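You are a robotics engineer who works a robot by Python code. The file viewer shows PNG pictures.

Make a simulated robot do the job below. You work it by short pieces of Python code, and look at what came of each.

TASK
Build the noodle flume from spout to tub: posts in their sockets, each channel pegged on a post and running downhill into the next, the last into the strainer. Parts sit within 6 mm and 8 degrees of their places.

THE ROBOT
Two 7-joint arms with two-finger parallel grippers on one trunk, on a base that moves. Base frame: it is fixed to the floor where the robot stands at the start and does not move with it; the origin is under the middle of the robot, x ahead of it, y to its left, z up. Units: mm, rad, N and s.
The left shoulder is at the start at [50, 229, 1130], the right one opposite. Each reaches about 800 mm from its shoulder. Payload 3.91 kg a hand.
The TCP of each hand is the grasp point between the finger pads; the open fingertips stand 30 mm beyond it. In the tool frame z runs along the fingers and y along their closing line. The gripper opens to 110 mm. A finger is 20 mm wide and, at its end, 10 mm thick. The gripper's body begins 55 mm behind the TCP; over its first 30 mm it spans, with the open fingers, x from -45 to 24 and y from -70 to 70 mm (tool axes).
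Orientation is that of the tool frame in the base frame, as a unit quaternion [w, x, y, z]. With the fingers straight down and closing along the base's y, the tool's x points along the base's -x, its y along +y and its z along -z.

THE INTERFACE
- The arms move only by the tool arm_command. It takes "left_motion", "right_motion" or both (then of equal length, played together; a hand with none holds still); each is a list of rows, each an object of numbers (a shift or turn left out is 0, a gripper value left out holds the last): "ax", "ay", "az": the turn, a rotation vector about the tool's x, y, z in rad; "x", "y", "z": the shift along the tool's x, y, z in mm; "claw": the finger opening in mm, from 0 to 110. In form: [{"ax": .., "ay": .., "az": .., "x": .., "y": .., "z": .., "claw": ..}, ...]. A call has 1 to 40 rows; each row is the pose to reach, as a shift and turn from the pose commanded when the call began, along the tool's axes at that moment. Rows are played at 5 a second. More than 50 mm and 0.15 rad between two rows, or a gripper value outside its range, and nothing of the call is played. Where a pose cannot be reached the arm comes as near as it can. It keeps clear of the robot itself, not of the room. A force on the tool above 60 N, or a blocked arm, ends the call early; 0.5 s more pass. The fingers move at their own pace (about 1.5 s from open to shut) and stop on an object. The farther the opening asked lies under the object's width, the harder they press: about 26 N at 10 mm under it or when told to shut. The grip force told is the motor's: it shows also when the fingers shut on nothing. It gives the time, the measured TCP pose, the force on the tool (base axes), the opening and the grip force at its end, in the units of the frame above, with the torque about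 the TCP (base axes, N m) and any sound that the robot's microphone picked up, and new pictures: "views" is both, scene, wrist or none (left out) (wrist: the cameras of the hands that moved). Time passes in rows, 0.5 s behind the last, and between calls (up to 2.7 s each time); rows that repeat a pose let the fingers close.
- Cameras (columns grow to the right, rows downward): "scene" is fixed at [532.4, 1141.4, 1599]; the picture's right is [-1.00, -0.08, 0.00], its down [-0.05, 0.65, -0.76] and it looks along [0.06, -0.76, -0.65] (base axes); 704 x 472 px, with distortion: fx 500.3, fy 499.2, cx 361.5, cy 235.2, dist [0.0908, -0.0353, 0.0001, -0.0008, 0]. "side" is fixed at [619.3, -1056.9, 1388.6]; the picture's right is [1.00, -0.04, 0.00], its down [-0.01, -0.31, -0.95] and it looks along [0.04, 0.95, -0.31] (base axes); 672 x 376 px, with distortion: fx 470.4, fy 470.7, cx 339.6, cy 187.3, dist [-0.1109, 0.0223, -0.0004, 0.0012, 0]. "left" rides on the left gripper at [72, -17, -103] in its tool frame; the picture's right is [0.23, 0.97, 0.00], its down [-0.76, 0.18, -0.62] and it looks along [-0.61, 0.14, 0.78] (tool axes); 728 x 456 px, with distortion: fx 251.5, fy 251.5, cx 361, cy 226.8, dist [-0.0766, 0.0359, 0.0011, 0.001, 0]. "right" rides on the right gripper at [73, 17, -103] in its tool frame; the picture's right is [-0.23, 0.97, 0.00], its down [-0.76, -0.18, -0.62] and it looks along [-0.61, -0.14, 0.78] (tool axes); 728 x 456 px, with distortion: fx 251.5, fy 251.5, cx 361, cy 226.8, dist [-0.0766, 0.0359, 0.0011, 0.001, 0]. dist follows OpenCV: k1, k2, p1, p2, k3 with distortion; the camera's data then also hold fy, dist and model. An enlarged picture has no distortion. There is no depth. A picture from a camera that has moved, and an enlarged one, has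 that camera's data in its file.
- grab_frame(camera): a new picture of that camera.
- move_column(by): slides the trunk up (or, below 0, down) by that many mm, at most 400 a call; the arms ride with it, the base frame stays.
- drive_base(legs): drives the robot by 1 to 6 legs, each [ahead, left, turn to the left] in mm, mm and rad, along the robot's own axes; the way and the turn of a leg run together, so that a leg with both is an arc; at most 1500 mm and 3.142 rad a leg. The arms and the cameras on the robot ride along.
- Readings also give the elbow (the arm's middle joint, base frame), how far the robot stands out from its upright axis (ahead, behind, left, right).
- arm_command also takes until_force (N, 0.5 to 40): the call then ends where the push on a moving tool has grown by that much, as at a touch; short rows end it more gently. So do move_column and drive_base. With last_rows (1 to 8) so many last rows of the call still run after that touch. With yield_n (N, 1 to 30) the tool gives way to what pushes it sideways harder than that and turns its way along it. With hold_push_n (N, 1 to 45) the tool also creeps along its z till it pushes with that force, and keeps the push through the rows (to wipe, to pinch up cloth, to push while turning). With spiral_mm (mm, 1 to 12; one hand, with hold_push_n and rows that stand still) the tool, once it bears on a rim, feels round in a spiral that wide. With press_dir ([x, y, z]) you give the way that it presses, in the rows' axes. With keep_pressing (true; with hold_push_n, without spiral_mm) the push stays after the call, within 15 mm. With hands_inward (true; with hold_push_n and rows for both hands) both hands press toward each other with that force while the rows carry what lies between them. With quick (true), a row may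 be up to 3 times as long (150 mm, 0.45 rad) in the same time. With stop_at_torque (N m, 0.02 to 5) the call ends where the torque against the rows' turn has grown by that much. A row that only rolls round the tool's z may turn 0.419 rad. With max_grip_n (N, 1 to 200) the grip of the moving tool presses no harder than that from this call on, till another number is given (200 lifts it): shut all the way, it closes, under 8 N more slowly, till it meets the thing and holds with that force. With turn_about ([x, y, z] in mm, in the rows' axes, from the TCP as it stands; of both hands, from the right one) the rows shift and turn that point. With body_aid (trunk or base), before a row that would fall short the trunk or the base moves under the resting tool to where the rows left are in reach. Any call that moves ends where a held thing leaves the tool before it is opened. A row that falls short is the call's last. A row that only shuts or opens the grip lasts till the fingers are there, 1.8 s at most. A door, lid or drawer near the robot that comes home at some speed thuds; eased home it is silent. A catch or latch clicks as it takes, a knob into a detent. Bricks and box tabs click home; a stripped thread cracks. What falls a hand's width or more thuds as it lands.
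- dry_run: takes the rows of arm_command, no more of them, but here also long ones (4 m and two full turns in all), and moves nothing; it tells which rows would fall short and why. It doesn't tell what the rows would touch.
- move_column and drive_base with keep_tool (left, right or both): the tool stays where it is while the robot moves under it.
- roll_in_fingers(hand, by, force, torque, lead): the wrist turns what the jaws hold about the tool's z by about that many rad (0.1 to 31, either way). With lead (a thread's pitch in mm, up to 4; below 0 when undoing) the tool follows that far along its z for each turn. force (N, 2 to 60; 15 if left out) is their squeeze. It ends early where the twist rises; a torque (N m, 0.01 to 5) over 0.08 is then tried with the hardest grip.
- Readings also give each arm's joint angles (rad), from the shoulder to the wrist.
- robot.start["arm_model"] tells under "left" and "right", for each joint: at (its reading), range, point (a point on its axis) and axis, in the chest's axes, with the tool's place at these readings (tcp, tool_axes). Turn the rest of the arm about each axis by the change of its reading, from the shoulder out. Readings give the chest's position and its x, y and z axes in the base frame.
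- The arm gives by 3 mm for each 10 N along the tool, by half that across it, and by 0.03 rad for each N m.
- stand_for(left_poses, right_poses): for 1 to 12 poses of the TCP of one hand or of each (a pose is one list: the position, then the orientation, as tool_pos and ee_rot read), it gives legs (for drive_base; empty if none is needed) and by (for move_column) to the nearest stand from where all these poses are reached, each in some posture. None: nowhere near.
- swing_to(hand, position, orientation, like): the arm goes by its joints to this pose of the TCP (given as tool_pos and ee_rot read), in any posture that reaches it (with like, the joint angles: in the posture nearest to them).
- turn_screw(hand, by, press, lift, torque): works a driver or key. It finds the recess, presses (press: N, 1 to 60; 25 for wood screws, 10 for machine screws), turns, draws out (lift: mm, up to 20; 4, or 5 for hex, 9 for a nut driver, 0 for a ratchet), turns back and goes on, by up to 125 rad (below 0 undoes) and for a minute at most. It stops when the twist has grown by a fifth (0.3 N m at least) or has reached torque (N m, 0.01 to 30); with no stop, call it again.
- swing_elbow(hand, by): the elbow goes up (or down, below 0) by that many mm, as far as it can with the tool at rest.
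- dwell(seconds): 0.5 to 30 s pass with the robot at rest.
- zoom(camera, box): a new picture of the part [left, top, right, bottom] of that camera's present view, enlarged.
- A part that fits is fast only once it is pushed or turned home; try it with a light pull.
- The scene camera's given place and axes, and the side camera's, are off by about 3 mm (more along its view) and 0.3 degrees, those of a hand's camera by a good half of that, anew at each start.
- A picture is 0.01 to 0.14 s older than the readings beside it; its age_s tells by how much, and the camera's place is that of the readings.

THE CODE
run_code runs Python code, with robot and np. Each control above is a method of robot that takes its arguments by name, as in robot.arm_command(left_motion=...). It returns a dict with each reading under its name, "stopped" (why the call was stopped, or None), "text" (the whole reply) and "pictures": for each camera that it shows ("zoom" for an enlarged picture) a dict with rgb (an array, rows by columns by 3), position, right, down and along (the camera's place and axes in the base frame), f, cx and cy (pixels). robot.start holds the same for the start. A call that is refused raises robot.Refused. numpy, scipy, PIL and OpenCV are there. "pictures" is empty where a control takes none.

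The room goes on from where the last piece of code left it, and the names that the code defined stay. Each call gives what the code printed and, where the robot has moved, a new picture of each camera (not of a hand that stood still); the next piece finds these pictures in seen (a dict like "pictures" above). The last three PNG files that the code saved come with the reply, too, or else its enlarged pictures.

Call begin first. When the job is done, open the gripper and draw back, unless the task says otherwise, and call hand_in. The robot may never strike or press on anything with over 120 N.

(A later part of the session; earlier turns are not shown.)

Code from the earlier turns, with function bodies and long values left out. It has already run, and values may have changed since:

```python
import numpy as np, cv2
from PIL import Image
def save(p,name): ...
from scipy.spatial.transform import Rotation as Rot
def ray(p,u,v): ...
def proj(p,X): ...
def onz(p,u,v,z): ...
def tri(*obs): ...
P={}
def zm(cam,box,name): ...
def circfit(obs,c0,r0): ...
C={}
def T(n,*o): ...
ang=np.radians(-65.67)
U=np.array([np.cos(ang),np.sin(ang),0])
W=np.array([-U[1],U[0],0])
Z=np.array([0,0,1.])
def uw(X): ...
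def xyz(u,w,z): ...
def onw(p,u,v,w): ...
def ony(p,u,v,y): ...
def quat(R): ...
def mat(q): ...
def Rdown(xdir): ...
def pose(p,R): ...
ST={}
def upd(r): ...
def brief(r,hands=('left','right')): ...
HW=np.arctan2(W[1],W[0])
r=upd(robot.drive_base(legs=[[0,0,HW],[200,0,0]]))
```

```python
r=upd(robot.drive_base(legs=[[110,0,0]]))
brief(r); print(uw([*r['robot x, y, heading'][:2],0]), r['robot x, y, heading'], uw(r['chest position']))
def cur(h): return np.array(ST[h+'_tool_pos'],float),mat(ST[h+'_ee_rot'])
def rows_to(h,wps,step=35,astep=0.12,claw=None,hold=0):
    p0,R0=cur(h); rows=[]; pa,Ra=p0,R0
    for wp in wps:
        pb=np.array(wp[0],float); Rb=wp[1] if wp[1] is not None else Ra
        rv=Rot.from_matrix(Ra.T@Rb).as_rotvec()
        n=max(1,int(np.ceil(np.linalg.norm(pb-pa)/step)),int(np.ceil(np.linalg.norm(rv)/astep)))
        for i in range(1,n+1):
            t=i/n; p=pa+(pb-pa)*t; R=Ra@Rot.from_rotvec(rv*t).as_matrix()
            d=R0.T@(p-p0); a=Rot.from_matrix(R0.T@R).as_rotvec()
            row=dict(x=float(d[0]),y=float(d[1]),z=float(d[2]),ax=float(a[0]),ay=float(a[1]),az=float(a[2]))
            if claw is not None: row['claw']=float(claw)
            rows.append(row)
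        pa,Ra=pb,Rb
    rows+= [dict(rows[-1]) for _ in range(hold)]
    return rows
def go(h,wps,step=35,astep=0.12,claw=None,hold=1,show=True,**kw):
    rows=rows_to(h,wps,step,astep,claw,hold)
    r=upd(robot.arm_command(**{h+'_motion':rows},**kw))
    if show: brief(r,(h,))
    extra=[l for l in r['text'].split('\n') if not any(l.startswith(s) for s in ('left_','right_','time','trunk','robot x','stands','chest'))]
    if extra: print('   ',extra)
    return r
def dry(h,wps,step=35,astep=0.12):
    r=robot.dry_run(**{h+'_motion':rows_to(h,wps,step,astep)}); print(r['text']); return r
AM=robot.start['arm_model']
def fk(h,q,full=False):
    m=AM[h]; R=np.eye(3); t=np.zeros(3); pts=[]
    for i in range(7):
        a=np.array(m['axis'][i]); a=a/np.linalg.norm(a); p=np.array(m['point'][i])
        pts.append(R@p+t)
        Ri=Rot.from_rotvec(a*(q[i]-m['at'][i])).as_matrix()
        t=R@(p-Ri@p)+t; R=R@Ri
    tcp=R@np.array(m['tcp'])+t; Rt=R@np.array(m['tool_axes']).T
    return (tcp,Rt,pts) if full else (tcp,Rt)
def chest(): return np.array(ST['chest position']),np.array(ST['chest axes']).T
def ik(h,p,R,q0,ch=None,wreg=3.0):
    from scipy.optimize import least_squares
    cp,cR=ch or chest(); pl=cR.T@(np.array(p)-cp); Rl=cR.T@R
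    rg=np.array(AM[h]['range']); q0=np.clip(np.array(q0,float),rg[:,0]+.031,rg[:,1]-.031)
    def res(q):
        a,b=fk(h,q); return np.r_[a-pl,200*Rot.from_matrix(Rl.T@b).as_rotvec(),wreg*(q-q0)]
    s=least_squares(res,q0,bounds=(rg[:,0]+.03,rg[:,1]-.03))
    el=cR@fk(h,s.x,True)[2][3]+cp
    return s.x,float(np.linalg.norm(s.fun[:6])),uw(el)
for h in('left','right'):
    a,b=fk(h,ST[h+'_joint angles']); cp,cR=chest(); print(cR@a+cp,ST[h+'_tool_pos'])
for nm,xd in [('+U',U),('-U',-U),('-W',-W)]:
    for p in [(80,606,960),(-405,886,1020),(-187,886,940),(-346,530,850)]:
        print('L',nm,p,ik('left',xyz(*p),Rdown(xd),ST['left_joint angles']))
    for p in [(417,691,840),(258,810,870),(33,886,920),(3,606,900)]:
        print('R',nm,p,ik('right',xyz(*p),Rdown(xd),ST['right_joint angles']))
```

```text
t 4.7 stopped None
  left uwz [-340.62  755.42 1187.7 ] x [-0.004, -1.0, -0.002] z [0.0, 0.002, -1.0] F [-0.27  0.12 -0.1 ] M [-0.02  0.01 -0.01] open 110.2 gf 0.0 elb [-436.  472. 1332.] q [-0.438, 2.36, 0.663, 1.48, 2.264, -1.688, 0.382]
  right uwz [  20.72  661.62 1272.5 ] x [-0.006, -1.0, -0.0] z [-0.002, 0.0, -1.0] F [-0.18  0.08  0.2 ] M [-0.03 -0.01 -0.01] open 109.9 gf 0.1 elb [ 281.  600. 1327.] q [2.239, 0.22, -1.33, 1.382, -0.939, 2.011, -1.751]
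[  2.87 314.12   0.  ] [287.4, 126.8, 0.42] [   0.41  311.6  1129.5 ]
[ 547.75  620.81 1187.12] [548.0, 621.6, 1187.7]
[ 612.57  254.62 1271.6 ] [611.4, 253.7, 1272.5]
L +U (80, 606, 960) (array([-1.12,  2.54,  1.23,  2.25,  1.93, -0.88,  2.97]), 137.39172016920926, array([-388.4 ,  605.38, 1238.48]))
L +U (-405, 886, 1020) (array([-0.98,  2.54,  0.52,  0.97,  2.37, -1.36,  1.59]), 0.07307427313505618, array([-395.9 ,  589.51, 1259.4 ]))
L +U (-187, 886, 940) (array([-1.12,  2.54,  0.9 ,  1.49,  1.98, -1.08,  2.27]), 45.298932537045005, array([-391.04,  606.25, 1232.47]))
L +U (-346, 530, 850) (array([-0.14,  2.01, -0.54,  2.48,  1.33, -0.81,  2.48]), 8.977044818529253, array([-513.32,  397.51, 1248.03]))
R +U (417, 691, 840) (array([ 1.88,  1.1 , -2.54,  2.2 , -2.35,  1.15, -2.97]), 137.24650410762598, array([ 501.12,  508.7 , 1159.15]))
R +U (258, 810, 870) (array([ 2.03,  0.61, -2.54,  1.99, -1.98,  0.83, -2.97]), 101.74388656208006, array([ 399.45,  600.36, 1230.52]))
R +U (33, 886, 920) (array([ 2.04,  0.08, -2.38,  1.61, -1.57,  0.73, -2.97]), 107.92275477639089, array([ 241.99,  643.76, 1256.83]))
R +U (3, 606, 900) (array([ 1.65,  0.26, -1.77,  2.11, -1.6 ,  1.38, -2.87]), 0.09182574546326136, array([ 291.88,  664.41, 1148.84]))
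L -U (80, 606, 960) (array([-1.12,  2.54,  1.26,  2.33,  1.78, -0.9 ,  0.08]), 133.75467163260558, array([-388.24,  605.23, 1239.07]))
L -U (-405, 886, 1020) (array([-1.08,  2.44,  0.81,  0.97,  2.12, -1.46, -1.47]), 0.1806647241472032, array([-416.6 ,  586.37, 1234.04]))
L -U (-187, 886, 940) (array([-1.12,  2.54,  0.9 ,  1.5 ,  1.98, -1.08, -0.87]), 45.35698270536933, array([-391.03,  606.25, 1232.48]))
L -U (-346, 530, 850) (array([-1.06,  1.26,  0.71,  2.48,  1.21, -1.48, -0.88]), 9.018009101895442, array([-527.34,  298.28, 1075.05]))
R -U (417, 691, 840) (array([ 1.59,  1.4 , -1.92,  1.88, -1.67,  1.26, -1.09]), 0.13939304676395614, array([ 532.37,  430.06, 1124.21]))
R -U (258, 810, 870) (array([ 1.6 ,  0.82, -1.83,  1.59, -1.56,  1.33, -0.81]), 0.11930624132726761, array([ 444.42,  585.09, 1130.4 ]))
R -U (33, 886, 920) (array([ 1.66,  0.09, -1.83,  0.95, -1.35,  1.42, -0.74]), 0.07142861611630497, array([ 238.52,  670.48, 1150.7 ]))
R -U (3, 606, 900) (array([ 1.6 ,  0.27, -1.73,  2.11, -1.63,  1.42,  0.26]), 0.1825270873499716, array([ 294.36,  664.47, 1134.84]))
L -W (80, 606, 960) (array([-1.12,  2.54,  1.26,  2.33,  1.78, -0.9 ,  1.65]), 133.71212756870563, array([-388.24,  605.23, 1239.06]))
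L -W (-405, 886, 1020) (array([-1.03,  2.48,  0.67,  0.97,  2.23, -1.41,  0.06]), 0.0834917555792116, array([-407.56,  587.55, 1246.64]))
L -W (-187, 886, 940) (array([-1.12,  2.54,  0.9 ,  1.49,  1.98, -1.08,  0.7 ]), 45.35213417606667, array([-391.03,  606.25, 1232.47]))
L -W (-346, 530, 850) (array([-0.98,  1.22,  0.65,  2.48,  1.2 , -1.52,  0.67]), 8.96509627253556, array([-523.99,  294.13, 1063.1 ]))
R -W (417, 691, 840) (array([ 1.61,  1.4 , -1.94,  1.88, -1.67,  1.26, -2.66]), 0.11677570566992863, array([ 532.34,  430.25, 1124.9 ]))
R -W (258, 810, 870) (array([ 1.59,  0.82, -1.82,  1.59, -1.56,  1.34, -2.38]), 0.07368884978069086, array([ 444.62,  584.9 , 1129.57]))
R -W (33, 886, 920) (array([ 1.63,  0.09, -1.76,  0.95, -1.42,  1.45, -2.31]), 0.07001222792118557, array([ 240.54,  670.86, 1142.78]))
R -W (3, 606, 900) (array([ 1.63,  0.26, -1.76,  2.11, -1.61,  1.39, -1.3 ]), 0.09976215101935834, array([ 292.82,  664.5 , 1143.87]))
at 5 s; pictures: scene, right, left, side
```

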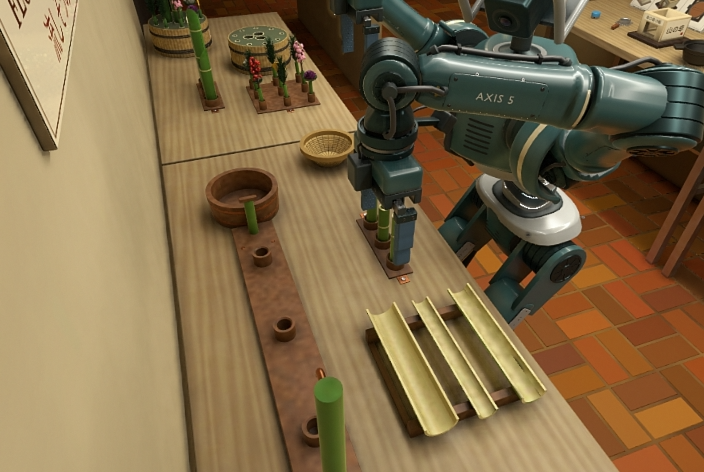

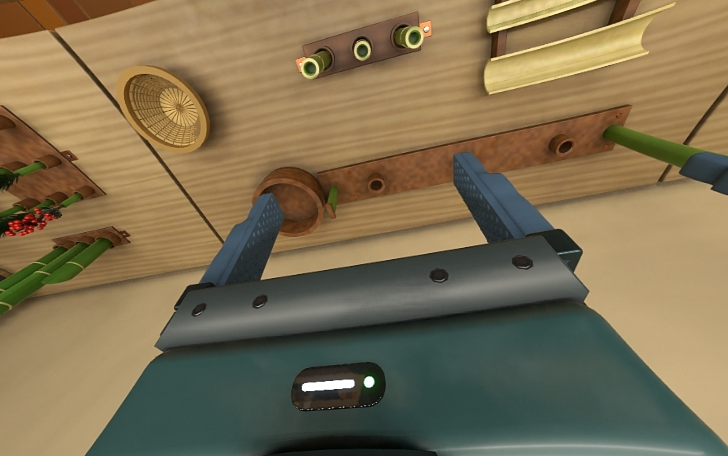

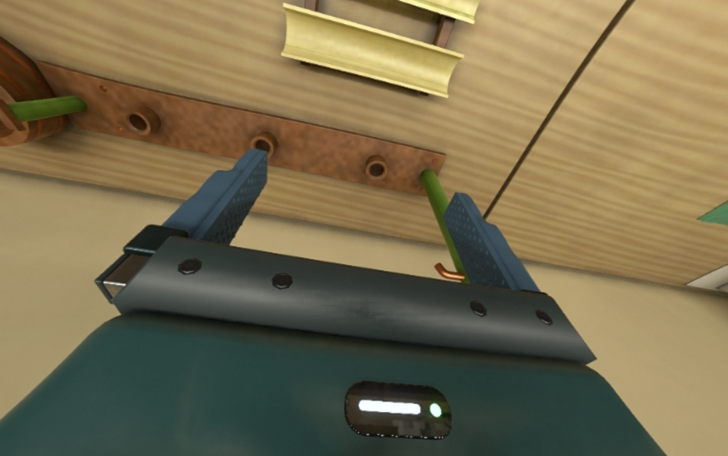

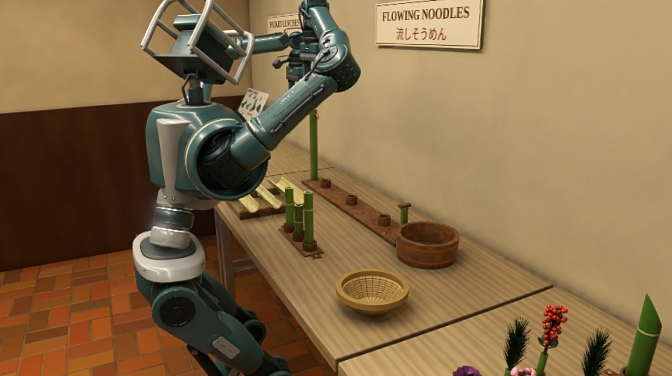

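```python
rng=np.random.default_rng(0)
def postures(h,p,R,n=60):
    rg=np.array(AM[h]['range']); out=[]
    for i in range(n):
        q,e,el=ik(h,p,R,rng.uniform(rg[:,0],rg[:,1]),wreg=0.3)
        if e<0.5:
            m=np.min(np.minimum(q-rg[:,0],rg[:,1]-q)); out.append((m,q,el))
    out.sort(key=lambda t:-t[0]); return out
for m,q,el in postures('left',xyz(-250,700,1100),Rdown(U))[:14]: print(round(m,2),q,el)
r=go('right',[(xyz(330,640,1150),Rdown(-U))])
```

```text
0.38 [-0.74  2.18  1.1   1.96  2.06 -1.63  2.47] [-472.67  499.73 1263.51]
0.37 [ 2.38  0.97 -2.02  1.95 -1.08  1.64 -0.67] [-473.44  500.91 1260.87]
0.36 [-0.78  2.17  1.14  1.95 -1.09  1.65 -0.66] [-474.25  502.29 1257.85]
0.36 [-0.64  2.21  0.97  1.95 -1.03  1.57 -0.71] [-466.71  491.75 1281.03]
0.36 [-0.64  2.21  0.97  1.95 -1.03  1.57 -0.71] [-466.69  491.72 1281.1 ]
0.29 [-0.51  2.28  0.79  1.96  2.18 -1.48  2.37] [-454.38  480.16 1307.12]
0.27 [ 2.19  1.01 -1.78  1.95  1.99 -1.74  2.52] [-479.3   514.6  1231.35]
0.26 [-0.47  2.31  0.73  1.96  2.21 -1.44  2.35] [-448.19  475.59 1317.55]
0.24 [ 2.14  1.01 -1.73  1.95  1.98 -1.76  2.53] [-479.99  517.64 1224.88]
0.24 [ 2.14  1.01 -1.72  1.95  1.97 -1.77  2.54] [-480.06  518.03 1224.05]
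0.17 [ 2.66  0.84 -2.4   1.95  2.21 -1.45  2.36] [-449.9   476.79 1314.8 ]
0.15 [ 2.68  0.83 -2.42  1.95 -0.93  1.44 -0.8 ] [-447.75  475.25 1318.26]
0.11 [ 1.88  1.01 -1.41  1.95 -1.24  1.9  -0.55] [-479.83  535.23 1187.87]
0.1 [ 1.87  1.01 -1.39  1.95  1.89 -1.9   2.59] [-479.61  536.2  1185.91]
t 8.1 stopped None
  right uwz [ 329.92  641.56 1149.4 ] x [-1.0, -0.0, -0.001] z [0.001, -0.002, -1.0] F [ 0.11 -0.49  0.  ] M [-0.   -0.01  0.  ] open 109.9 gf 0.1 elb [ 515.  437. 1222.] q [2.498, 1.232, -1.904, 1.993, -1.063, 1.941, -0.77]
    ["right joints allow a turn about the tool's z of: [3.84, -2.269]"]
at 8 s; pictures: scene, right, side
```

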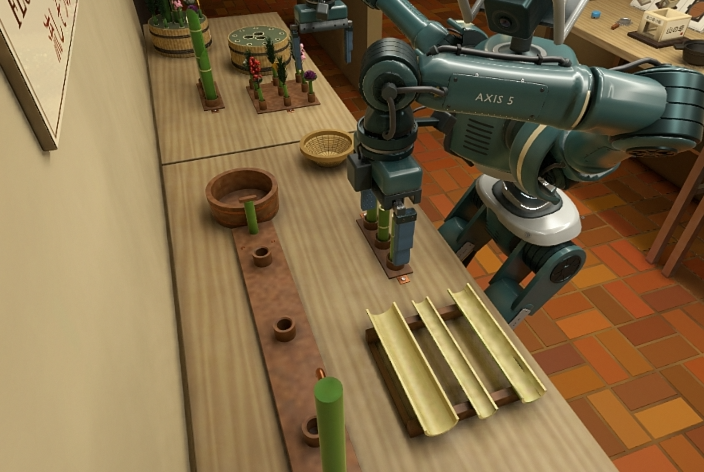

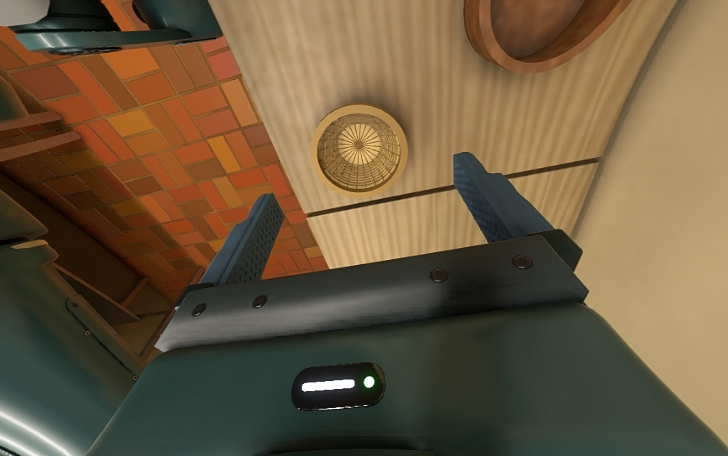

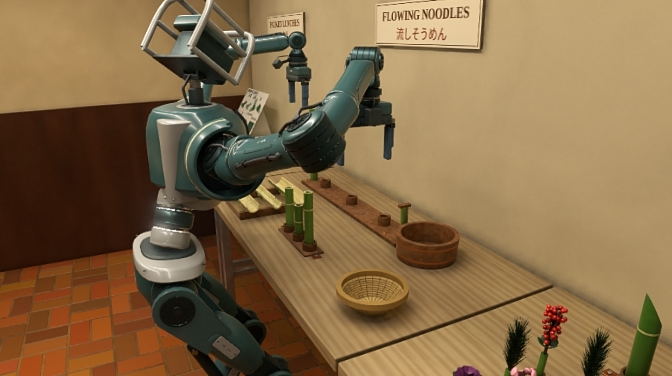

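```python
r=go('left',[(xyz(-300,690,1240),None)])
tgt=xyz(-270,720,1220); Rt=Rdown(U)
q,e,el=ik('left',tgt,Rt,[2.6,0.9,-2.1,1.7,-1.0,1.7,-0.7]); print(q,e,el)
for q1 in (q,):
    q0=np.array(ST['left_joint angles']); cp,cR=chest()
    for t in np.linspace(0,1,9):
        a,b,pts=fk('left',q0+(q1-q0)*t,True); print(uw(cR@a+cp),uw(cR@pts[3]+cp),uw(cR@pts[5]+cp))
try:
    r=upd(robot.swing_to(hand='left',position=[float(a) for a in tgt],orientation=quat(Rt),like=[float(a) for a in q])); brief(r); print(r['text'][-300:])
except robot.Refused as e: print('refused',e)
```

```text
t 9.2 stopped None
  left uwz [-300.59  688.38 1240.1 ] x [-0.004, -1.0, -0.002] z [0.0, 0.002, -1.0] F [-0.51  0.56  0.3 ] M [ 0.03  0.03 -0.02] open 110.2 gf 0.1 elb [-438.  434. 1346.] q [-0.241, 2.36, 0.705, 1.621, 2.374, -1.798, 0.534]
    ["left joints allow a turn about the tool's z of: [3.665, -2.618]"]
[ 2.58  0.81 -2.07  1.59 -0.92  1.85 -0.87] 0.020450772554599737 [-440.88  491.73 1314.52]
[-301.13  688.44 1239.71] [-436.87  432.85 1347.79] [-301.16  688.28 1429.71]
[-447.04  746.3  1281.27] [-480.59  362.14 1309.71] [-425.58  631.56 1431.19]
[-572.2   762.66 1320.89] [-513.2   327.04 1246.77] [-517.79  592.99 1386.86]
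[-612.21  779.27 1347.18] [-532.65  334.29 1182.49] [-560.94  597.72 1324.56]
[-541.69  807.89 1373.28] [-538.06  376.65 1140.31] [-550.47  641.87 1281.31]
[-384.95  812.62 1382.16] [-529.82  435.42 1135.71] [-495.09  697.75 1278.36]
[-229.58  776.01 1331.56] [-509.4   486.81 1171.52] [-414.07  735.4  1311.13]
[-184.09  739.25 1240.29] [-478.96  509.72 1237.57] [-331.62  741.39 1360.01]
[-270.    719.99 1219.98] [-440.88  491.73 1314.52] [-270.05  719.93 1409.98]
refused it found no way there; nothing moved
at 9 s; pictures: scene, left, side
```

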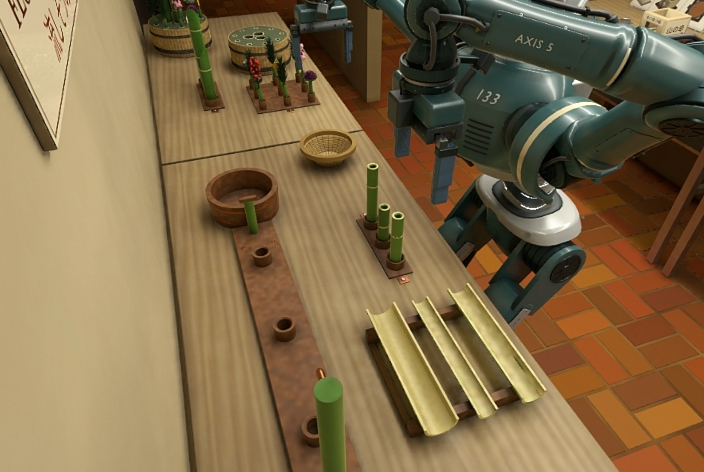

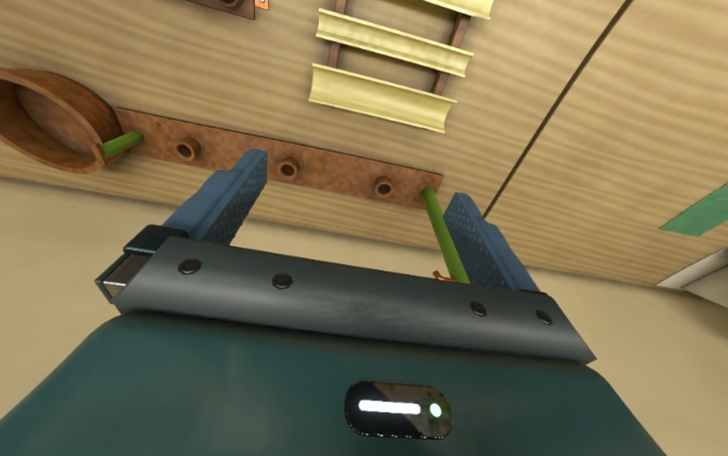

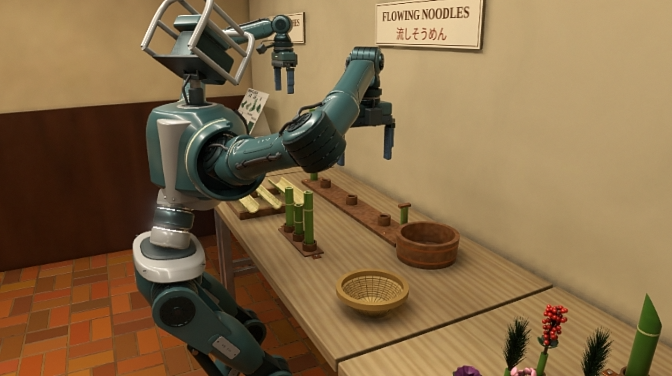

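```python
def swingq(h,q):
    cp,cR=chest(); a,b=fk(h,q)
    try:
        r=upd(robot.swing_to(hand=h,position=[float(v) for v in cR@a+cp],orientation=quat(cR@b),like=[float(v) for v in q])); brief(r,(h,)); return r
    except robot.Refused as e: print('refused',e); return None
q0=np.array(ST['left_joint angles']); q1=q
for t in (0.3,0.65,1.0):
    if swingq('left',q0+(q1-q0)*t) is None: break
```

```text
t 11.9 stopped None
  left uwz [-601.68  767.88 1331.4 ] x [-0.264, -0.244, -0.933] z [-0.31, 0.938, -0.158] F [ 0.45  0.02 -1.  ] M [ 0.02 -0.02  0.01] open 110.2 gf 0.1 elb [-446.  302. 1342.] q [0.356, 2.381, -0.422, 1.609, 2.049, -0.192, -0.063]
refused it found no way there; nothing moved
at 12 s; pictures: scene, left, side
```

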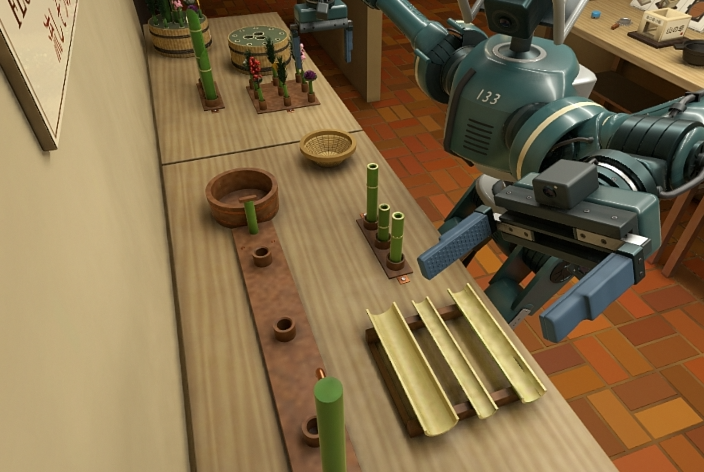

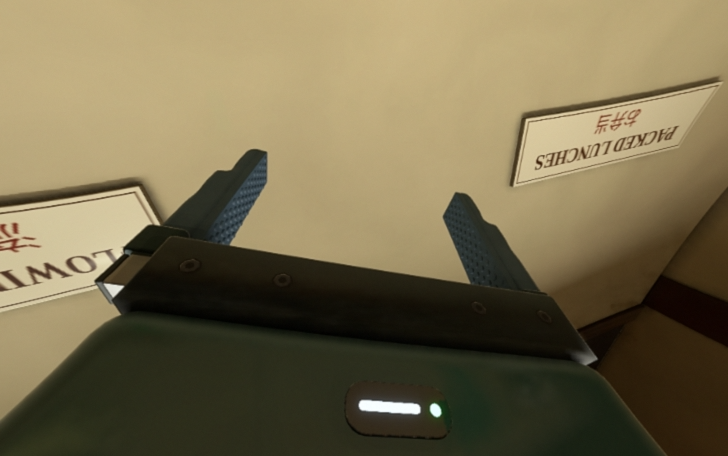

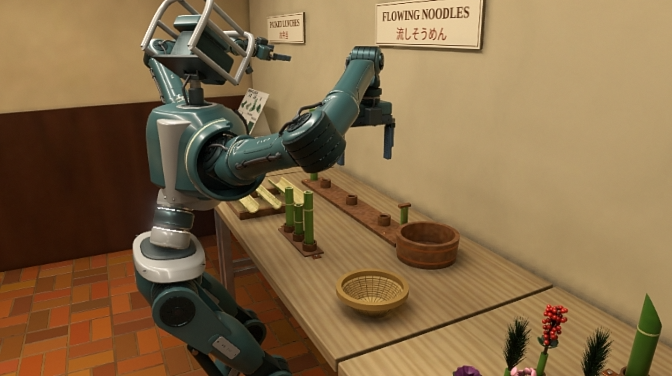

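```python
def pathdev(h,q0,q1):
    cp,cR=chest(); A=np.array([cR@fk(h,q0+(q1-q0)*t)[0]+cp for t in np.linspace(0,1,15)])
    d=A[-1]-A[0]; L=np.linalg.norm(d)+1e-9; s=np.clip((A-A[0])@d/L**2,0,1)
    return np.linalg.norm(A-A[0]-s[:,None]*d,axis=1).max().round(), (min(A[0,2],A[-1,2])-A[:,2].min()).round(), uw(A[-1])
qa=np.array(ST['left_joint angles'])
cands=[q1,qa+(q1-qa)*0.75,qa+(q1-qa)*0.6,qa+(q1-qa)*0.5,np.array([2.0,1.2,-1.8,1.5,1.0,0.3,-0.5]),np.array([2.6,1.0,-2.3,1.5,1.0,0.3,-0.5])]
for c in cands: print(c,pathdev('left',qa,c))
for c in cands:
    if pathdev('left',qa,c)[2][2]<1200: continue
    print('try',c)
    if swingq('left',c) is not None: break
```

```text
[ 2.58  0.81 -2.07  1.59 -0.92  1.85 -0.87] (np.float64(61.0), np.float64(19.0), array([-269.89,  719.7 , 1219.9 ]))
[ 2.02  1.21 -1.65  1.59 -0.18  1.34 -0.67] (np.float64(61.0), np.float64(0.0), array([-231.09,  733.49, 1239.88]))
[ 1.69  1.44 -1.41  1.59  0.27  1.04 -0.55] (np.float64(61.0), np.float64(0.0), array([-336.09,  765.39, 1287.51]))
[ 1.47  1.6  -1.24  1.6   0.57  0.83 -0.47] (np.float64(61.0), np.float64(0.0), array([-437.28,  775.13, 1301.4 ]))
[ 2.   1.2 -1.8  1.5  1.   0.3 -0.5] (np.float64(142.0), np.float64(108.0), array([-356.11,  923.53, 1310.74]))
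[ 2.6  1.  -2.3  1.5  1.   0.3 -0.5] (np.float64(147.0), np.float64(133.0), array([-287.88,  887.01, 1421.39]))
try [ 2.58  0.81 -2.07  1.59 -0.92  1.85 -0.87]
refused it found no way there; nothing moved
try [ 2.02  1.21 -1.65  1.59 -0.18  1.34 -0.67]
refused it found no way there; nothing moved
try [ 1.69  1.44 -1.41  1.59  0.27  1.04 -0.55]
refused it found no way there; nothing moved
try [ 1.47  1.6  -1.24  1.6   0.57  0.83 -0.47]
refused it found no way there; nothing moved
try [ 2.   1.2 -1.8  1.5  1.   0.3 -0.5]
refused it found no way there; nothing moved
try [ 2.6  1.  -2.3  1.5  1.   0.3 -0.5]
t 13.7 stopped None
  left uwz [-288.04  887.49 1421.3 ] x [-0.81, 0.583, 0.058] z [0.562, 0.744, 0.361] F [-0.39 -0.37  0.  ] M [ 0.02 -0.01 -0.02] open 110.2 gf 0.0 elb [-416.  449. 1362.] q [-0.265, 2.477, 0.195, 1.499, 1.614, 0.691, -0.717]
at 14 s; pictures: scene, left, side
```

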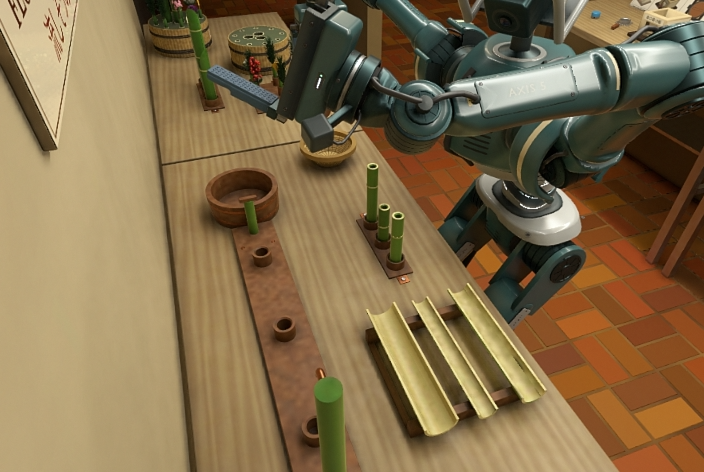

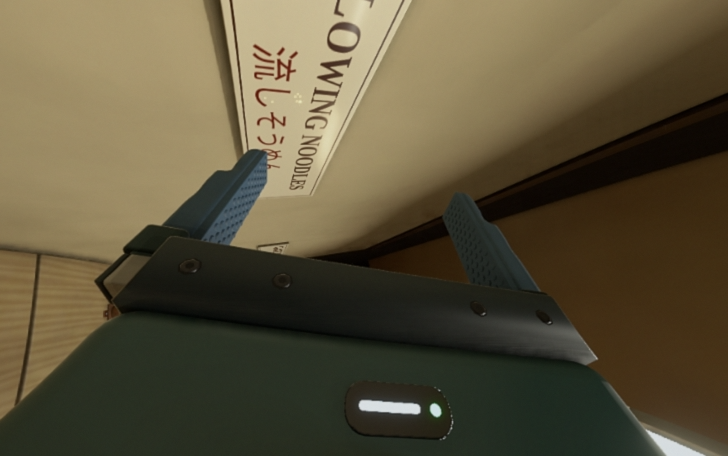

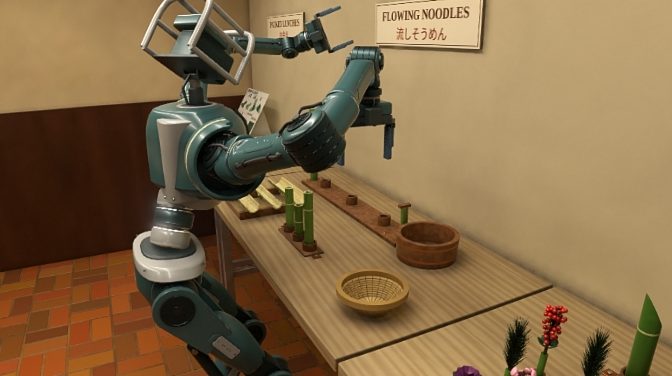

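```python
def predict(h,wps,step=35,astep=0.12):
    p0,R0=cur(h); q=np.array(ST[h+'_joint angles'])
    for row in rows_to(h,wps,step,astep):
        p=p0+R0@np.array([row['x'],row['y'],row['z']]); R=R0@Rot.from_rotvec([row['ax'],row['ay'],row['az']]).as_matrix()
        q,e,el=ik(h,p,R,q); print(uw(p),q,round(e,1),el)
wps=[(xyz(-400,720,1220),Rdown(U))]
predict('left',wps); dry('left',wps)
```

```text
[-292.91  880.21 1412.55] [-0.26  2.48  0.14  1.46  1.47  0.81 -0.64] 0.0 [-416.16  447.61 1363.39]
[-297.78  872.93 1403.8 ] [-0.28  2.49  0.1   1.41  1.34  0.93 -0.6 ] 0.0 [-415.52  450.8  1362.72]
[-302.65  865.64 1395.04] [-0.3   2.49  0.07  1.35  1.24  1.04 -0.58] 0.0 [-414.99  455.51 1361.32]
[-307.51  858.36 1386.29] [-0.32  2.49  0.04  1.29  1.15  1.16 -0.57] 0.0 [-414.36  461.38 1359.39]
[-312.38  851.08 1377.54] [-0.35  2.5   0.03  1.22  1.07  1.27 -0.57] 0.0 [-413.45  468.11 1357.13]
[-317.25  843.8  1368.79] [-0.38  2.5   0.02  1.15  1.    1.37 -0.59] 0.0 [-412.1   475.42 1354.71]
[-322.12  836.52 1360.03] [-0.41  2.51  0.02  1.08  0.94  1.48 -0.62] 0.0 [-410.25  483.01 1352.27]
[-326.98  829.23 1351.28] [-0.44  2.52  0.02  1.01  0.87  1.57 -0.65] 0.0 [-407.86  490.59 1349.98]
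[-331.85  821.95 1342.53] [-0.47  2.53  0.01  0.94  0.81  1.67 -0.7 ] 0.0 [-404.95  497.82 1348.02]
[-336.72  814.67 1333.78] [-0.5   2.54  0.03  0.89  0.73  1.74 -0.74] 0.0 [-403.82  503.62 1345.25]
[-341.59  807.39 1325.03] [-0.52  2.54  0.06  0.84  0.63  1.81 -0.79] 0.0 [-403.32  507.98 1342.74]
[-346.46  800.1  1316.27] [-0.53  2.54  0.09  0.8   0.53  1.86 -0.85] 0.0 [-402.78  510.75 1341.27]
[-351.32  792.82 1307.52] [-0.53  2.54  0.12  0.79  0.42  1.9  -0.92] 0.0 [-402.24  511.56 1341.14]
[-356.19  785.54 1298.77] [-0.53  2.54  0.15  0.79  0.3   1.93 -1.  ] 0.0 [-401.78  510.17 1342.5 ]
[-361.06  778.26 1290.02] [-0.51  2.54  0.18  0.81  0.19  1.94 -1.07] 0.0 [-401.43  506.47 1345.31]
[-365.93  770.98 1281.27] [-0.48  2.54  0.19  0.85  0.07  1.93 -1.15] 0.0 [-401.22  500.56 1349.31]
[-370.79  763.69 1272.51] [-0.45  2.54  0.2   0.91 -0.04  1.91 -1.23] 0.0 [-401.14  492.68 1354.13]
[-375.66  756.41 1263.76] [-0.4   2.54  0.2   0.98 -0.14  1.88 -1.3 ] 0.0 [-401.17  483.14 1359.37]
[-380.53  749.13 1255.01] [-0.36  2.54  0.19  1.06 -0.25  1.84 -1.36] 0.0 [-401.29  472.26 1364.67]
[-385.4   741.85 1246.26] [-0.31  2.54  0.18  1.15 -0.34  1.79 -1.42] 0.0 [-401.48  460.34 1369.73]
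[-390.26  734.56 1237.5 ] [-0.25  2.54  0.17  1.24 -0.44  1.73 -1.46] 0.0 [-401.72  447.62 1374.34]
[-395.13  727.28 1228.75] [-0.2   2.54  0.16  1.34 -0.53  1.67 -1.5 ] 0.0 [-402.    434.35 1378.35]
[-400.  720. 1220.] [-0.15  2.54  0.14  1.44 -0.62  1.61 -1.52] 0.0 [-402.33  420.7  1381.65]
every row is in reach
at 14 s; pictures: scene, side
```

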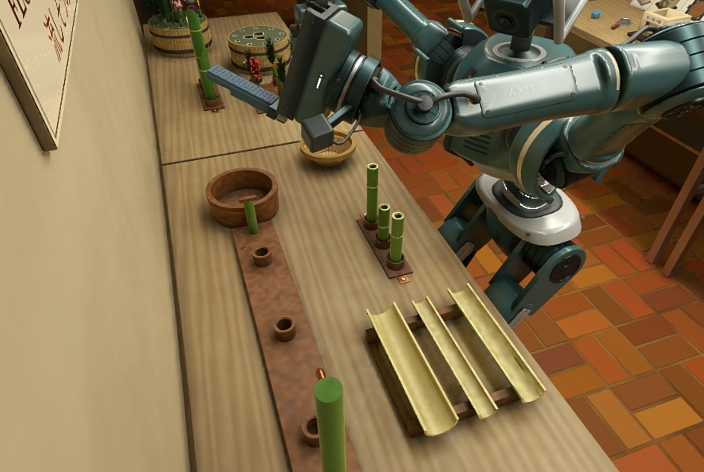

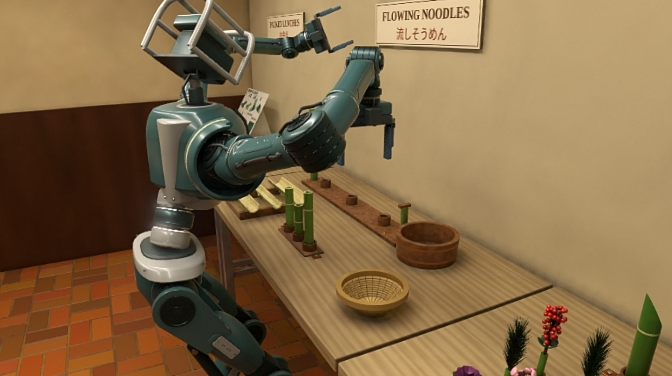

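```python
r=go('left',wps)
r=go('left',[(xyz(-480,560,1120),Rdown(U))])
r=upd(robot.swing_elbow(hand='left',by=-120)); brief(r,('left',)); print(r['text'][-200:])
```

```text
t 19.0 stopped None
  left uwz [-400.11  721.19 1221.6 ] x [1.0, 0.003, -0.002] z [-0.002, -0.004, -1.0] F [ 0.93  0.35 -0.5 ] M [-0.02 -0.01  0.02] open 110.2 gf 0.0 elb [-429.  425. 1358.] q [-0.183, 2.416, 0.312, 1.436, -0.752, 1.698, -1.422]
    ["left joints allow a turn about the tool's z of: [1.745, -4.538]"]
t 20.8 stopped None
  left uwz [-479.47  558.54 1116.2 ] x [1.0, 0.001, 0.002] z [0.002, 0.004, -1.0] F [-1.24  0.89  0.7 ] M [ 0.05  0.01 -0.01] open 110.2 gf 0.0 elb [-494.  264. 1250.] q [0.805, 2.133, -0.518, 1.995, -1.066, 1.719, -1.456]
    ["left joints allow a turn about the tool's z of: [1.571, -4.712]"]
t 21.8 stopped None
  left uwz [-479.54  559.12 1117.9 ] x [1.0, 0.003, 0.001] z [0.001, 0.006, -1.0] F [ 0.05  1.08 -0.4 ] M [-0.02 -0.    0.04] open 110.2 gf 0.1 elb [-528.  291. 1179.] q [1.196, 1.885, -0.677, 1.995, -1.218, 1.993, -1.325]
heading: [287.8, 127.1, 0.42]
stands out: [402.0, 295.0, 589.0, 582.0]
chest position: [283.3, 127.5, 1131.8]
chest axes: [[0.9128, 0.4083, -0.0002], [-0.4083, 0.9128, -0.0003], [0.0001, 0.0003, 1.0]]
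at 22 s; pictures: scene, left, side
```

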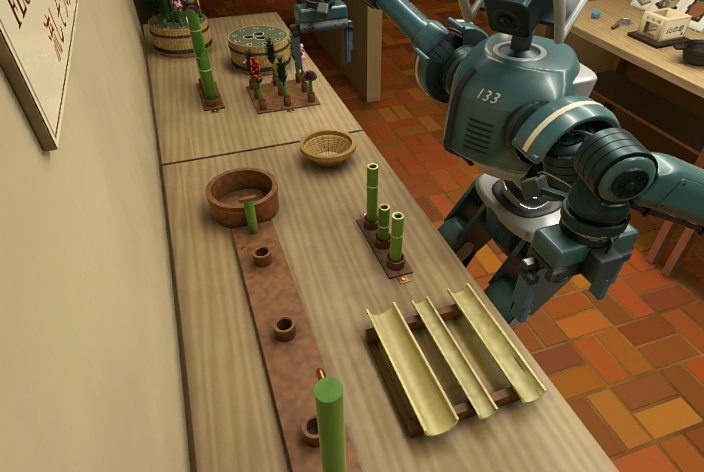

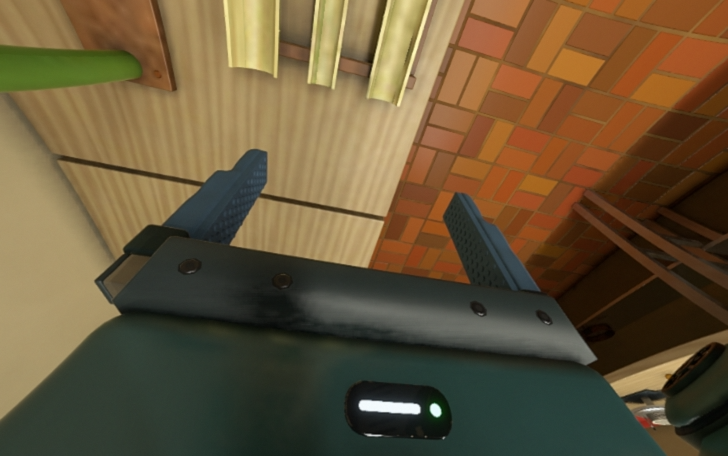

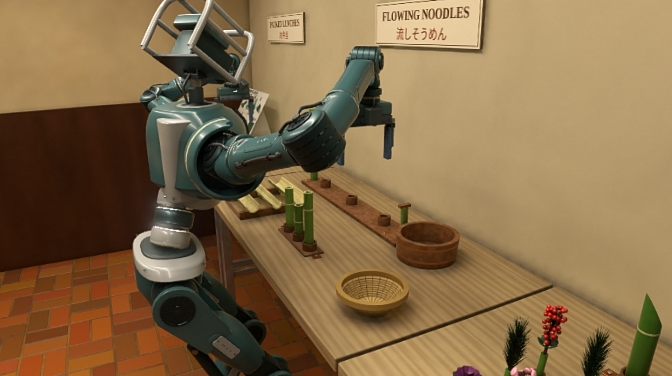

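```python
r=go('left',[(xyz(-480,560,1020),Rdown(U))],step=25)
r=upd(robot.swing_elbow(hand='left',by=-60)); brief(r,('left',))
r=go('left',[(xyz(-380,630,1020),Rdown(U))],step=25)
```

```text
t 22.9 stopped None
  left uwz [-481.48  558.46 1022.1 ] x [1.0, 0.005, 0.002] z [0.002, 0.001, -1.0] F [-0.41 -0.91 -0.6 ] M [-0.02 -0.02  0.04] open 110.2 gf 0.0 elb [-513.  257. 1200.] q [1.059, 2.039, -0.941, 2.129, -1.292, 1.59, -1.4]
    ["left joints allow a turn about the tool's z of: [1.571, -4.712]"]
t 24.2 stopped None
  left uwz [-479.8   559.02 1021.2 ] x [1.0, 0.005, 0.0] z [0.0, 0.0, -1.0] F [ 0.59 -0.16 -0.3 ] M [ 0.01 -0.    0.  ] open 110.2 gf 0.0 elb [-524.  271. 1143.] q [1.567, 1.937, -1.29, 2.133, -1.417, 1.805, -1.349]
t 25.7 stopped None
  left uwz [-378.53  628.14 1020.  ] x [1.0, -0.004, -0.002] z [-0.002, -0.008, -1.0] F [0.02 0.54 0.4 ] M [ 0.01 -0.   -0.02] open 110.2 gf 0.0 elb [-538.  385. 1138.] q [1.51, 1.564, -1.234, 2.183, -1.405, 1.803, -0.932]
    ["left joints allow a turn about the tool's z of: [1.92, -3.84]"]
at 26 s; pictures: scene, left, side
```

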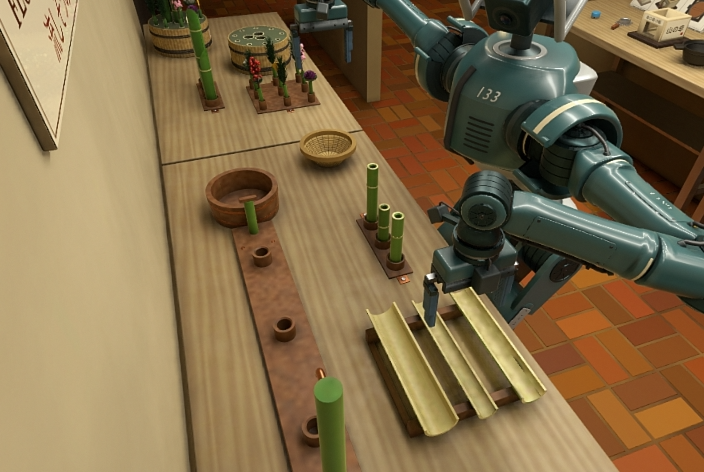

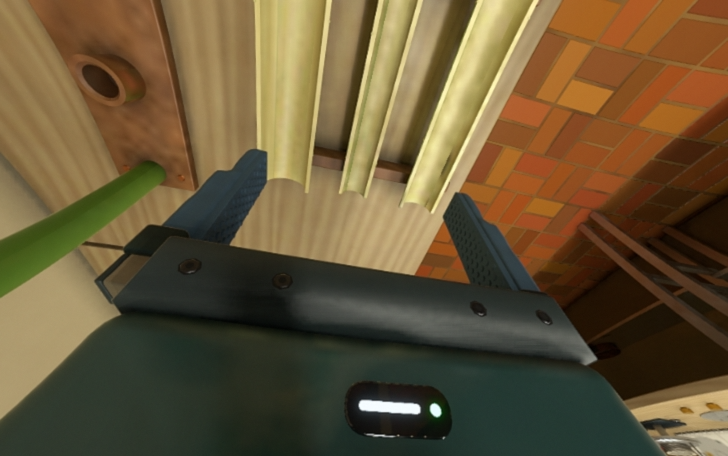

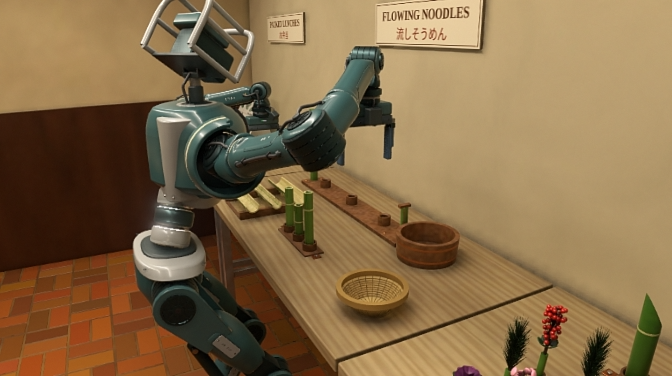

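```python
def snap(cam,name,sv=False):
    p=robot.grab_frame(camera=cam)['pictures'][cam]; P[name]=p
    if sv: save(p,name+'.png')
    return p
def settle(t=0.8):
    return upd(robot.dwell(seconds=t))
r=go('left',[(xyz(-250,650,1060),Rdown(U)),(xyz(-20,610,1060),Rdown(U))],claw=60)
r=settle(); brief(r,('left',))
p=snap('left','L1')
posts=dict(tall=xyz(79.72,606.04,979.35),short=xyz(3.54,606.14,917.46),mid=xyz(-71.67,605.83,948.38))
for k,X in posts.items(): print(k,proj(p,X))
```

```text
t 28.5 stopped None
  left uwz [ -19.26  610.56 1060.4 ] x [1.0, -0.002, 0.002] z [0.002, 0.001, -1.0] F [ 1.37  0.37 -0.2 ] M [-0.01 -0.    0.  ] open 59.9 gf 0.1 elb [-314.  651. 1196.] q [1.785, 0.344, -1.346, 2.072, -1.25, 1.728, 0.206]
    ["left joints allow a turn about the tool's z of: [3.142, -3.665]"]
t 29.3 stopped None
  left uwz [ -19.17  610.52 1060.4 ] x [1.0, -0.004, 0.003] z [0.003, 0.002, -1.0] F [ 0.25  0.55 -0.3 ] M [-0.01  0.   -0.02] open 59.9 gf 0.0 elb [-313.  656. 1196.] q [1.784, 0.346, -1.344, 2.073, -1.25, 1.726, 0.206]
tall [[412.37 -18.06]]
short [[372.66 103.31]]
mid [[354.85 190.49]]
at 29 s; pictures: scene, left, side
```

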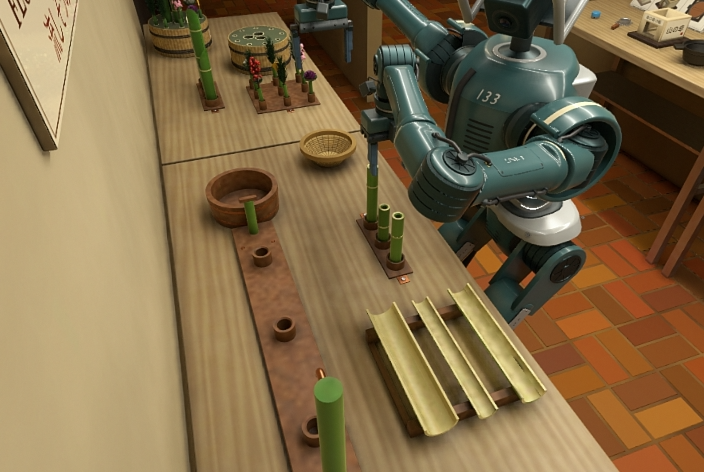

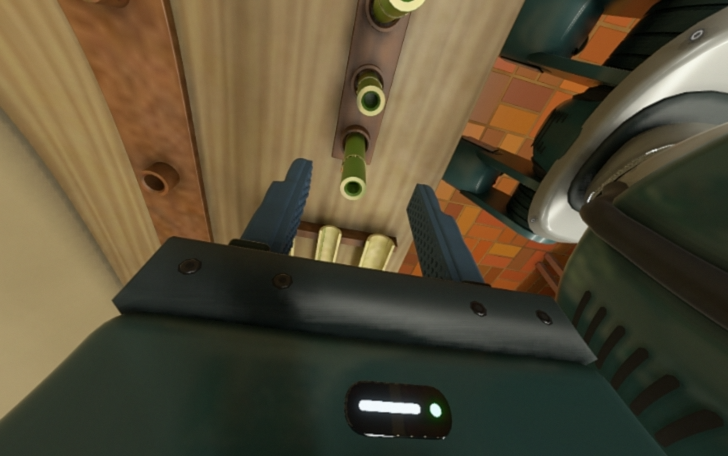

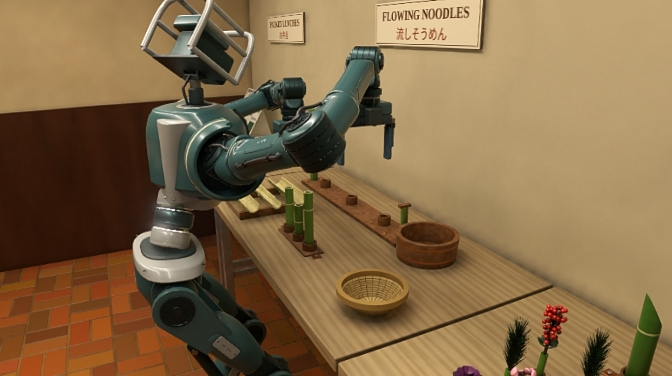

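```python
from scipy.ndimage import map_coordinates, gaussian_filter
from scipy.optimize import least_squares, minimize
def zoom_at(cam,X,half,name=None,pic=None):
    p=pic or robot.grab_frame(camera=cam)['pictures'][cam]
    H,Wd=p['rgb'].shape[:2]
    c=proj(p,X)[0]; d=np.linalg.norm(np.array(X)-p['position']); hp=max(half*p['f']/d,H/12)
    hw=hp*Wd/H
    if not(0<c[0]<Wd and 0<c[1]<H): return None
    box=[float(np.clip(c[0]-hw,0,Wd-2*hw)),float(np.clip(c[1]-hp,0,H-2*hp))]; box+= [box[0]+2*hw,box[1]+2*hp]
    z=robot.zoom(camera=cam,box=[int(round(b)) for b in box])['pictures']['zoom']
    z['cam']=cam
    if cam in('left','right'): z['tool']=cur(cam)
    if name: P[name]=z
    return z
def rectify(p,X,half=25,res=0.2,e1=None,e2=None):
    e1=U if e1 is None else e1; e2=W if e2 is None else e2
    g=np.arange(-half,half+1e-6,res); A,B=np.meshgrid(g,g)
    pts=np.array(X)+A[...,None]*e1-B[...,None]*e2
    uv=proj(p,pts.reshape(-1,3)).reshape(A.shape+(2,)).astype(np.float32)
    return cv2.remap(np.asarray(p['rgb']).astype(np.uint8),uv[...,0],uv[...,1],cv2.INTER_CUBIC)
def ringfit(p,X,radii,search=6,half=30,res=0.2):
    im=rectify(p,X,half,res); g=gaussian_filter(im.astype(float),(1.5,1.5,0))
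    th=np.linspace(0,2*np.pi,120,endpoint=False); cs,sn=np.cos(th),np.sin(th); c0=half/res
    def score(d,radii):
        s=0
        for r in radii:
            v=[np.stack([map_coordinates(g[...,k],[c0-(d[1]+rr*sn)/res,c0+(d[0]+rr*cs)/res],order=1) for k in range(3)]) for rr in (r-0.4,r+0.4)]
            s+=np.sqrt(np.linalg.norm(v[0]-v[1],axis=0)).mean()
        return s
    best=max(((score((a,b),radii),a,b) for a in np.arange(-search,search+.1,0.75) for b in np.arange(-search,search+.1,0.75)))
    x0=np.array([best[1],best[2],1.0])
    s=minimize(lambda x:-score(x[:2],[r*x[2] for r in radii]),x0,method='Nelder-Mead',options=dict(initial_simplex=[x0,x0+[.4,0,0],x0+[0,.4,0],x0+[0,0,.03]],xatol=.01,fatol=1e-3))
    Xc=np.array(X)+s.x[0]*U+s.x[1]*W
    for r in radii:
        for t in th[::4]:
            cv2.circle(im,(int(round(c0+(s.x[0]+r*s.x[2]*np.cos(t))/res)),int(round(c0-(s.x[1]+r*s.x[2]*np.sin(t))/res))),1,(255,0,255),-1)
    return Xc,s.x[2],im
def montage(ims,name,cols=4):
    h=max(i.shape[0] for i in ims); w=max(i.shape[1] for i in ims)
    M=np.zeros((h*((len(ims)+cols-1)//cols),w*min(cols,len(ims)),3),np.uint8)
    for k,i in enumerate(ims): M[(k//cols)*h:(k//cols)*h+i.shape[0],(k%cols)*w:(k%cols)*w+i.shape[1]]=i
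    Image.fromarray(M).save(name)
socks=dict(S1=xyz(-405.6,886,844.3),S2=xyz(-187,886,844.3),S3=xyz(32.5,886,844.3))
ims=[]
z=zoom_at('left',posts['short'],35,'zs'); save(z,'zs.png')
ims.append(rectify(z,posts['short'],30))
z=zoom_at('left',posts['mid'],35,'zm'); ims.append(rectify(z,posts['mid'],30))
z=zoom_at('left',socks['S2'],45,'zS2'); ims.append(rectify(z,socks['S2'],30))
ims.append(rectify(P['c1'],socks['S2'],30))
montage(ims,'m.png')
```

```text
at 29 s; pictures: zs.png, m.png
```

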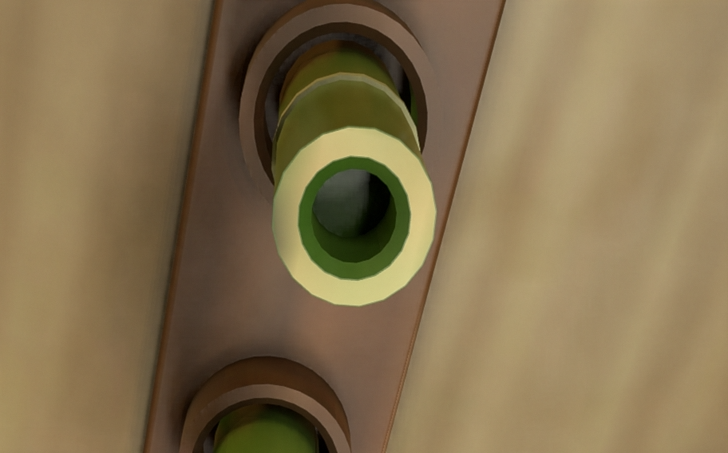

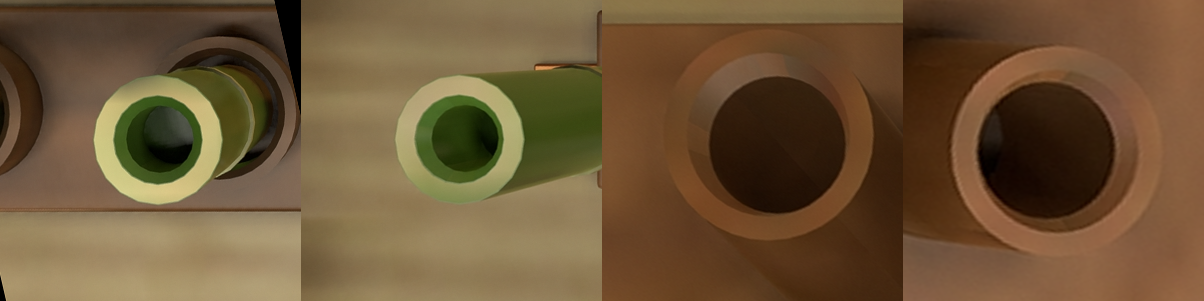

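```python
OBS=[]
feat={**posts,**socks}
RAD={k:[13,8.8] for k in posts}; RAD.update({k:[21,16.7] for k in socks})
def observe(cam,names,tag):
    pic=robot.grab_frame(camera=cam)['pictures'][cam]
    for k in names:
        z=zoom_at(cam,feat[k],40,pic=pic)
        if z is None: continue
        Xc,s,im=ringfit(z,feat[k],RAD[k])
        cv2.putText(im,f'{len(OBS)} {tag} {k}',(4,16),0,0.55,(255,255,255),1)
        OBS.append(dict(cam=cam,k=k,p=z,X=Xc,s=s,im=im,tag=tag)); print(len(OBS)-1,tag,k,uw(Xc),round(s,3))
observe('left',['short','mid','S2'],'A')
go('left',[(xyz(70,606,1040),Rdown(U))],show=False); settle(); observe('left',['tall','short','mid','S3'],'B')
go('left',[(xyz(0,660,1050),Rdown(-W))],show=False); settle(); observe('left',['tall','short','mid','S2','S3'],'C')
go('left',[(xyz(-60,630,1050),Rdown(-U))],show=False); settle(); observe('left',['tall','short','mid','S3'],'D')
go('left',[(xyz(-190,850,1000),Rdown(-W))],show=False); settle(); observe('left',['S1','S2','S3'],'E')
go('left',[(xyz(-330,870,960),Rdown(U))],show=False); settle(); observe('left',['S1'],'F')
brief(ST,('left',))
montage([o['im'] for o in OBS],'m.png',5)
```

```text
0 A short [  5.04 608.24 917.46] 0.99
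1 A mid [-70.04 608.04 948.38] 0.988
2 A S2 [-183.83  889.19  844.3 ] 0.992
    ["left joints allow a turn about the tool's z of: [3.316, -3.491]"]
3 B tall [ 80.29 607.06 979.35] 0.991
4 B short [  5.2  606.93 917.46] 0.991
5 B mid [-69.73 606.64 948.38] 0.967
6 B S3 [ 34.19 888.26 844.3 ] 0.992
    ["left joints allow a turn about the tool's z of: [1.396, -5.411]"]
7 C tall [ 79.51 607.26 979.35] 1.0
8 C short [  3.89 607.22 917.46] 0.996
9 C mid [-71.77 607.1  948.38] 0.995
10 C S2 [-182.57  890.17  844.3 ] 0.982
11 C S3 [ 34.36 889.71 844.3 ] 0.996
    ["left joints allow a turn about the tool's z of: [0.0, -6.283]"]
12 D tall [ 85.96 602.94 979.35] 0.989
13 D short [  4.03 608.62 917.46] 0.993
14 D mid [-71.06 608.53 948.38] 0.994
15 D S3 [ 33.56 889.08 844.3 ] 0.988
    ["left joints allow a turn about the tool's z of: [0.524, -5.236]"]
16 E S1 [-401.69  886.82  844.3 ] 0.985
17 E S2 [-184.    886.89  844.3 ] 0.99
18 E S3 [ 33.94 887.03 844.3 ] 0.988
    ["left joints allow a turn about the tool's z of: [1.745, -4.014]"]
19 F S1 [-400.7   886.11  844.3 ] 0.991
t 47.7 stopped None
  left uwz [-332.38  870.99  958.5 ] x [1.0, 0.001, 0.0] z [0.0, 0.0, -1.0] F [ 0.69 -0.42  0.1 ] M [ 0.01 -0.03  0.01] open 59.9 gf 0.1 elb [-437.  592. 1125.] q [1.536, 0.81, -1.445, 1.237, -1.628, 1.66, -1.141]
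at 48 s; pictures: scene, left, side, m.png
```

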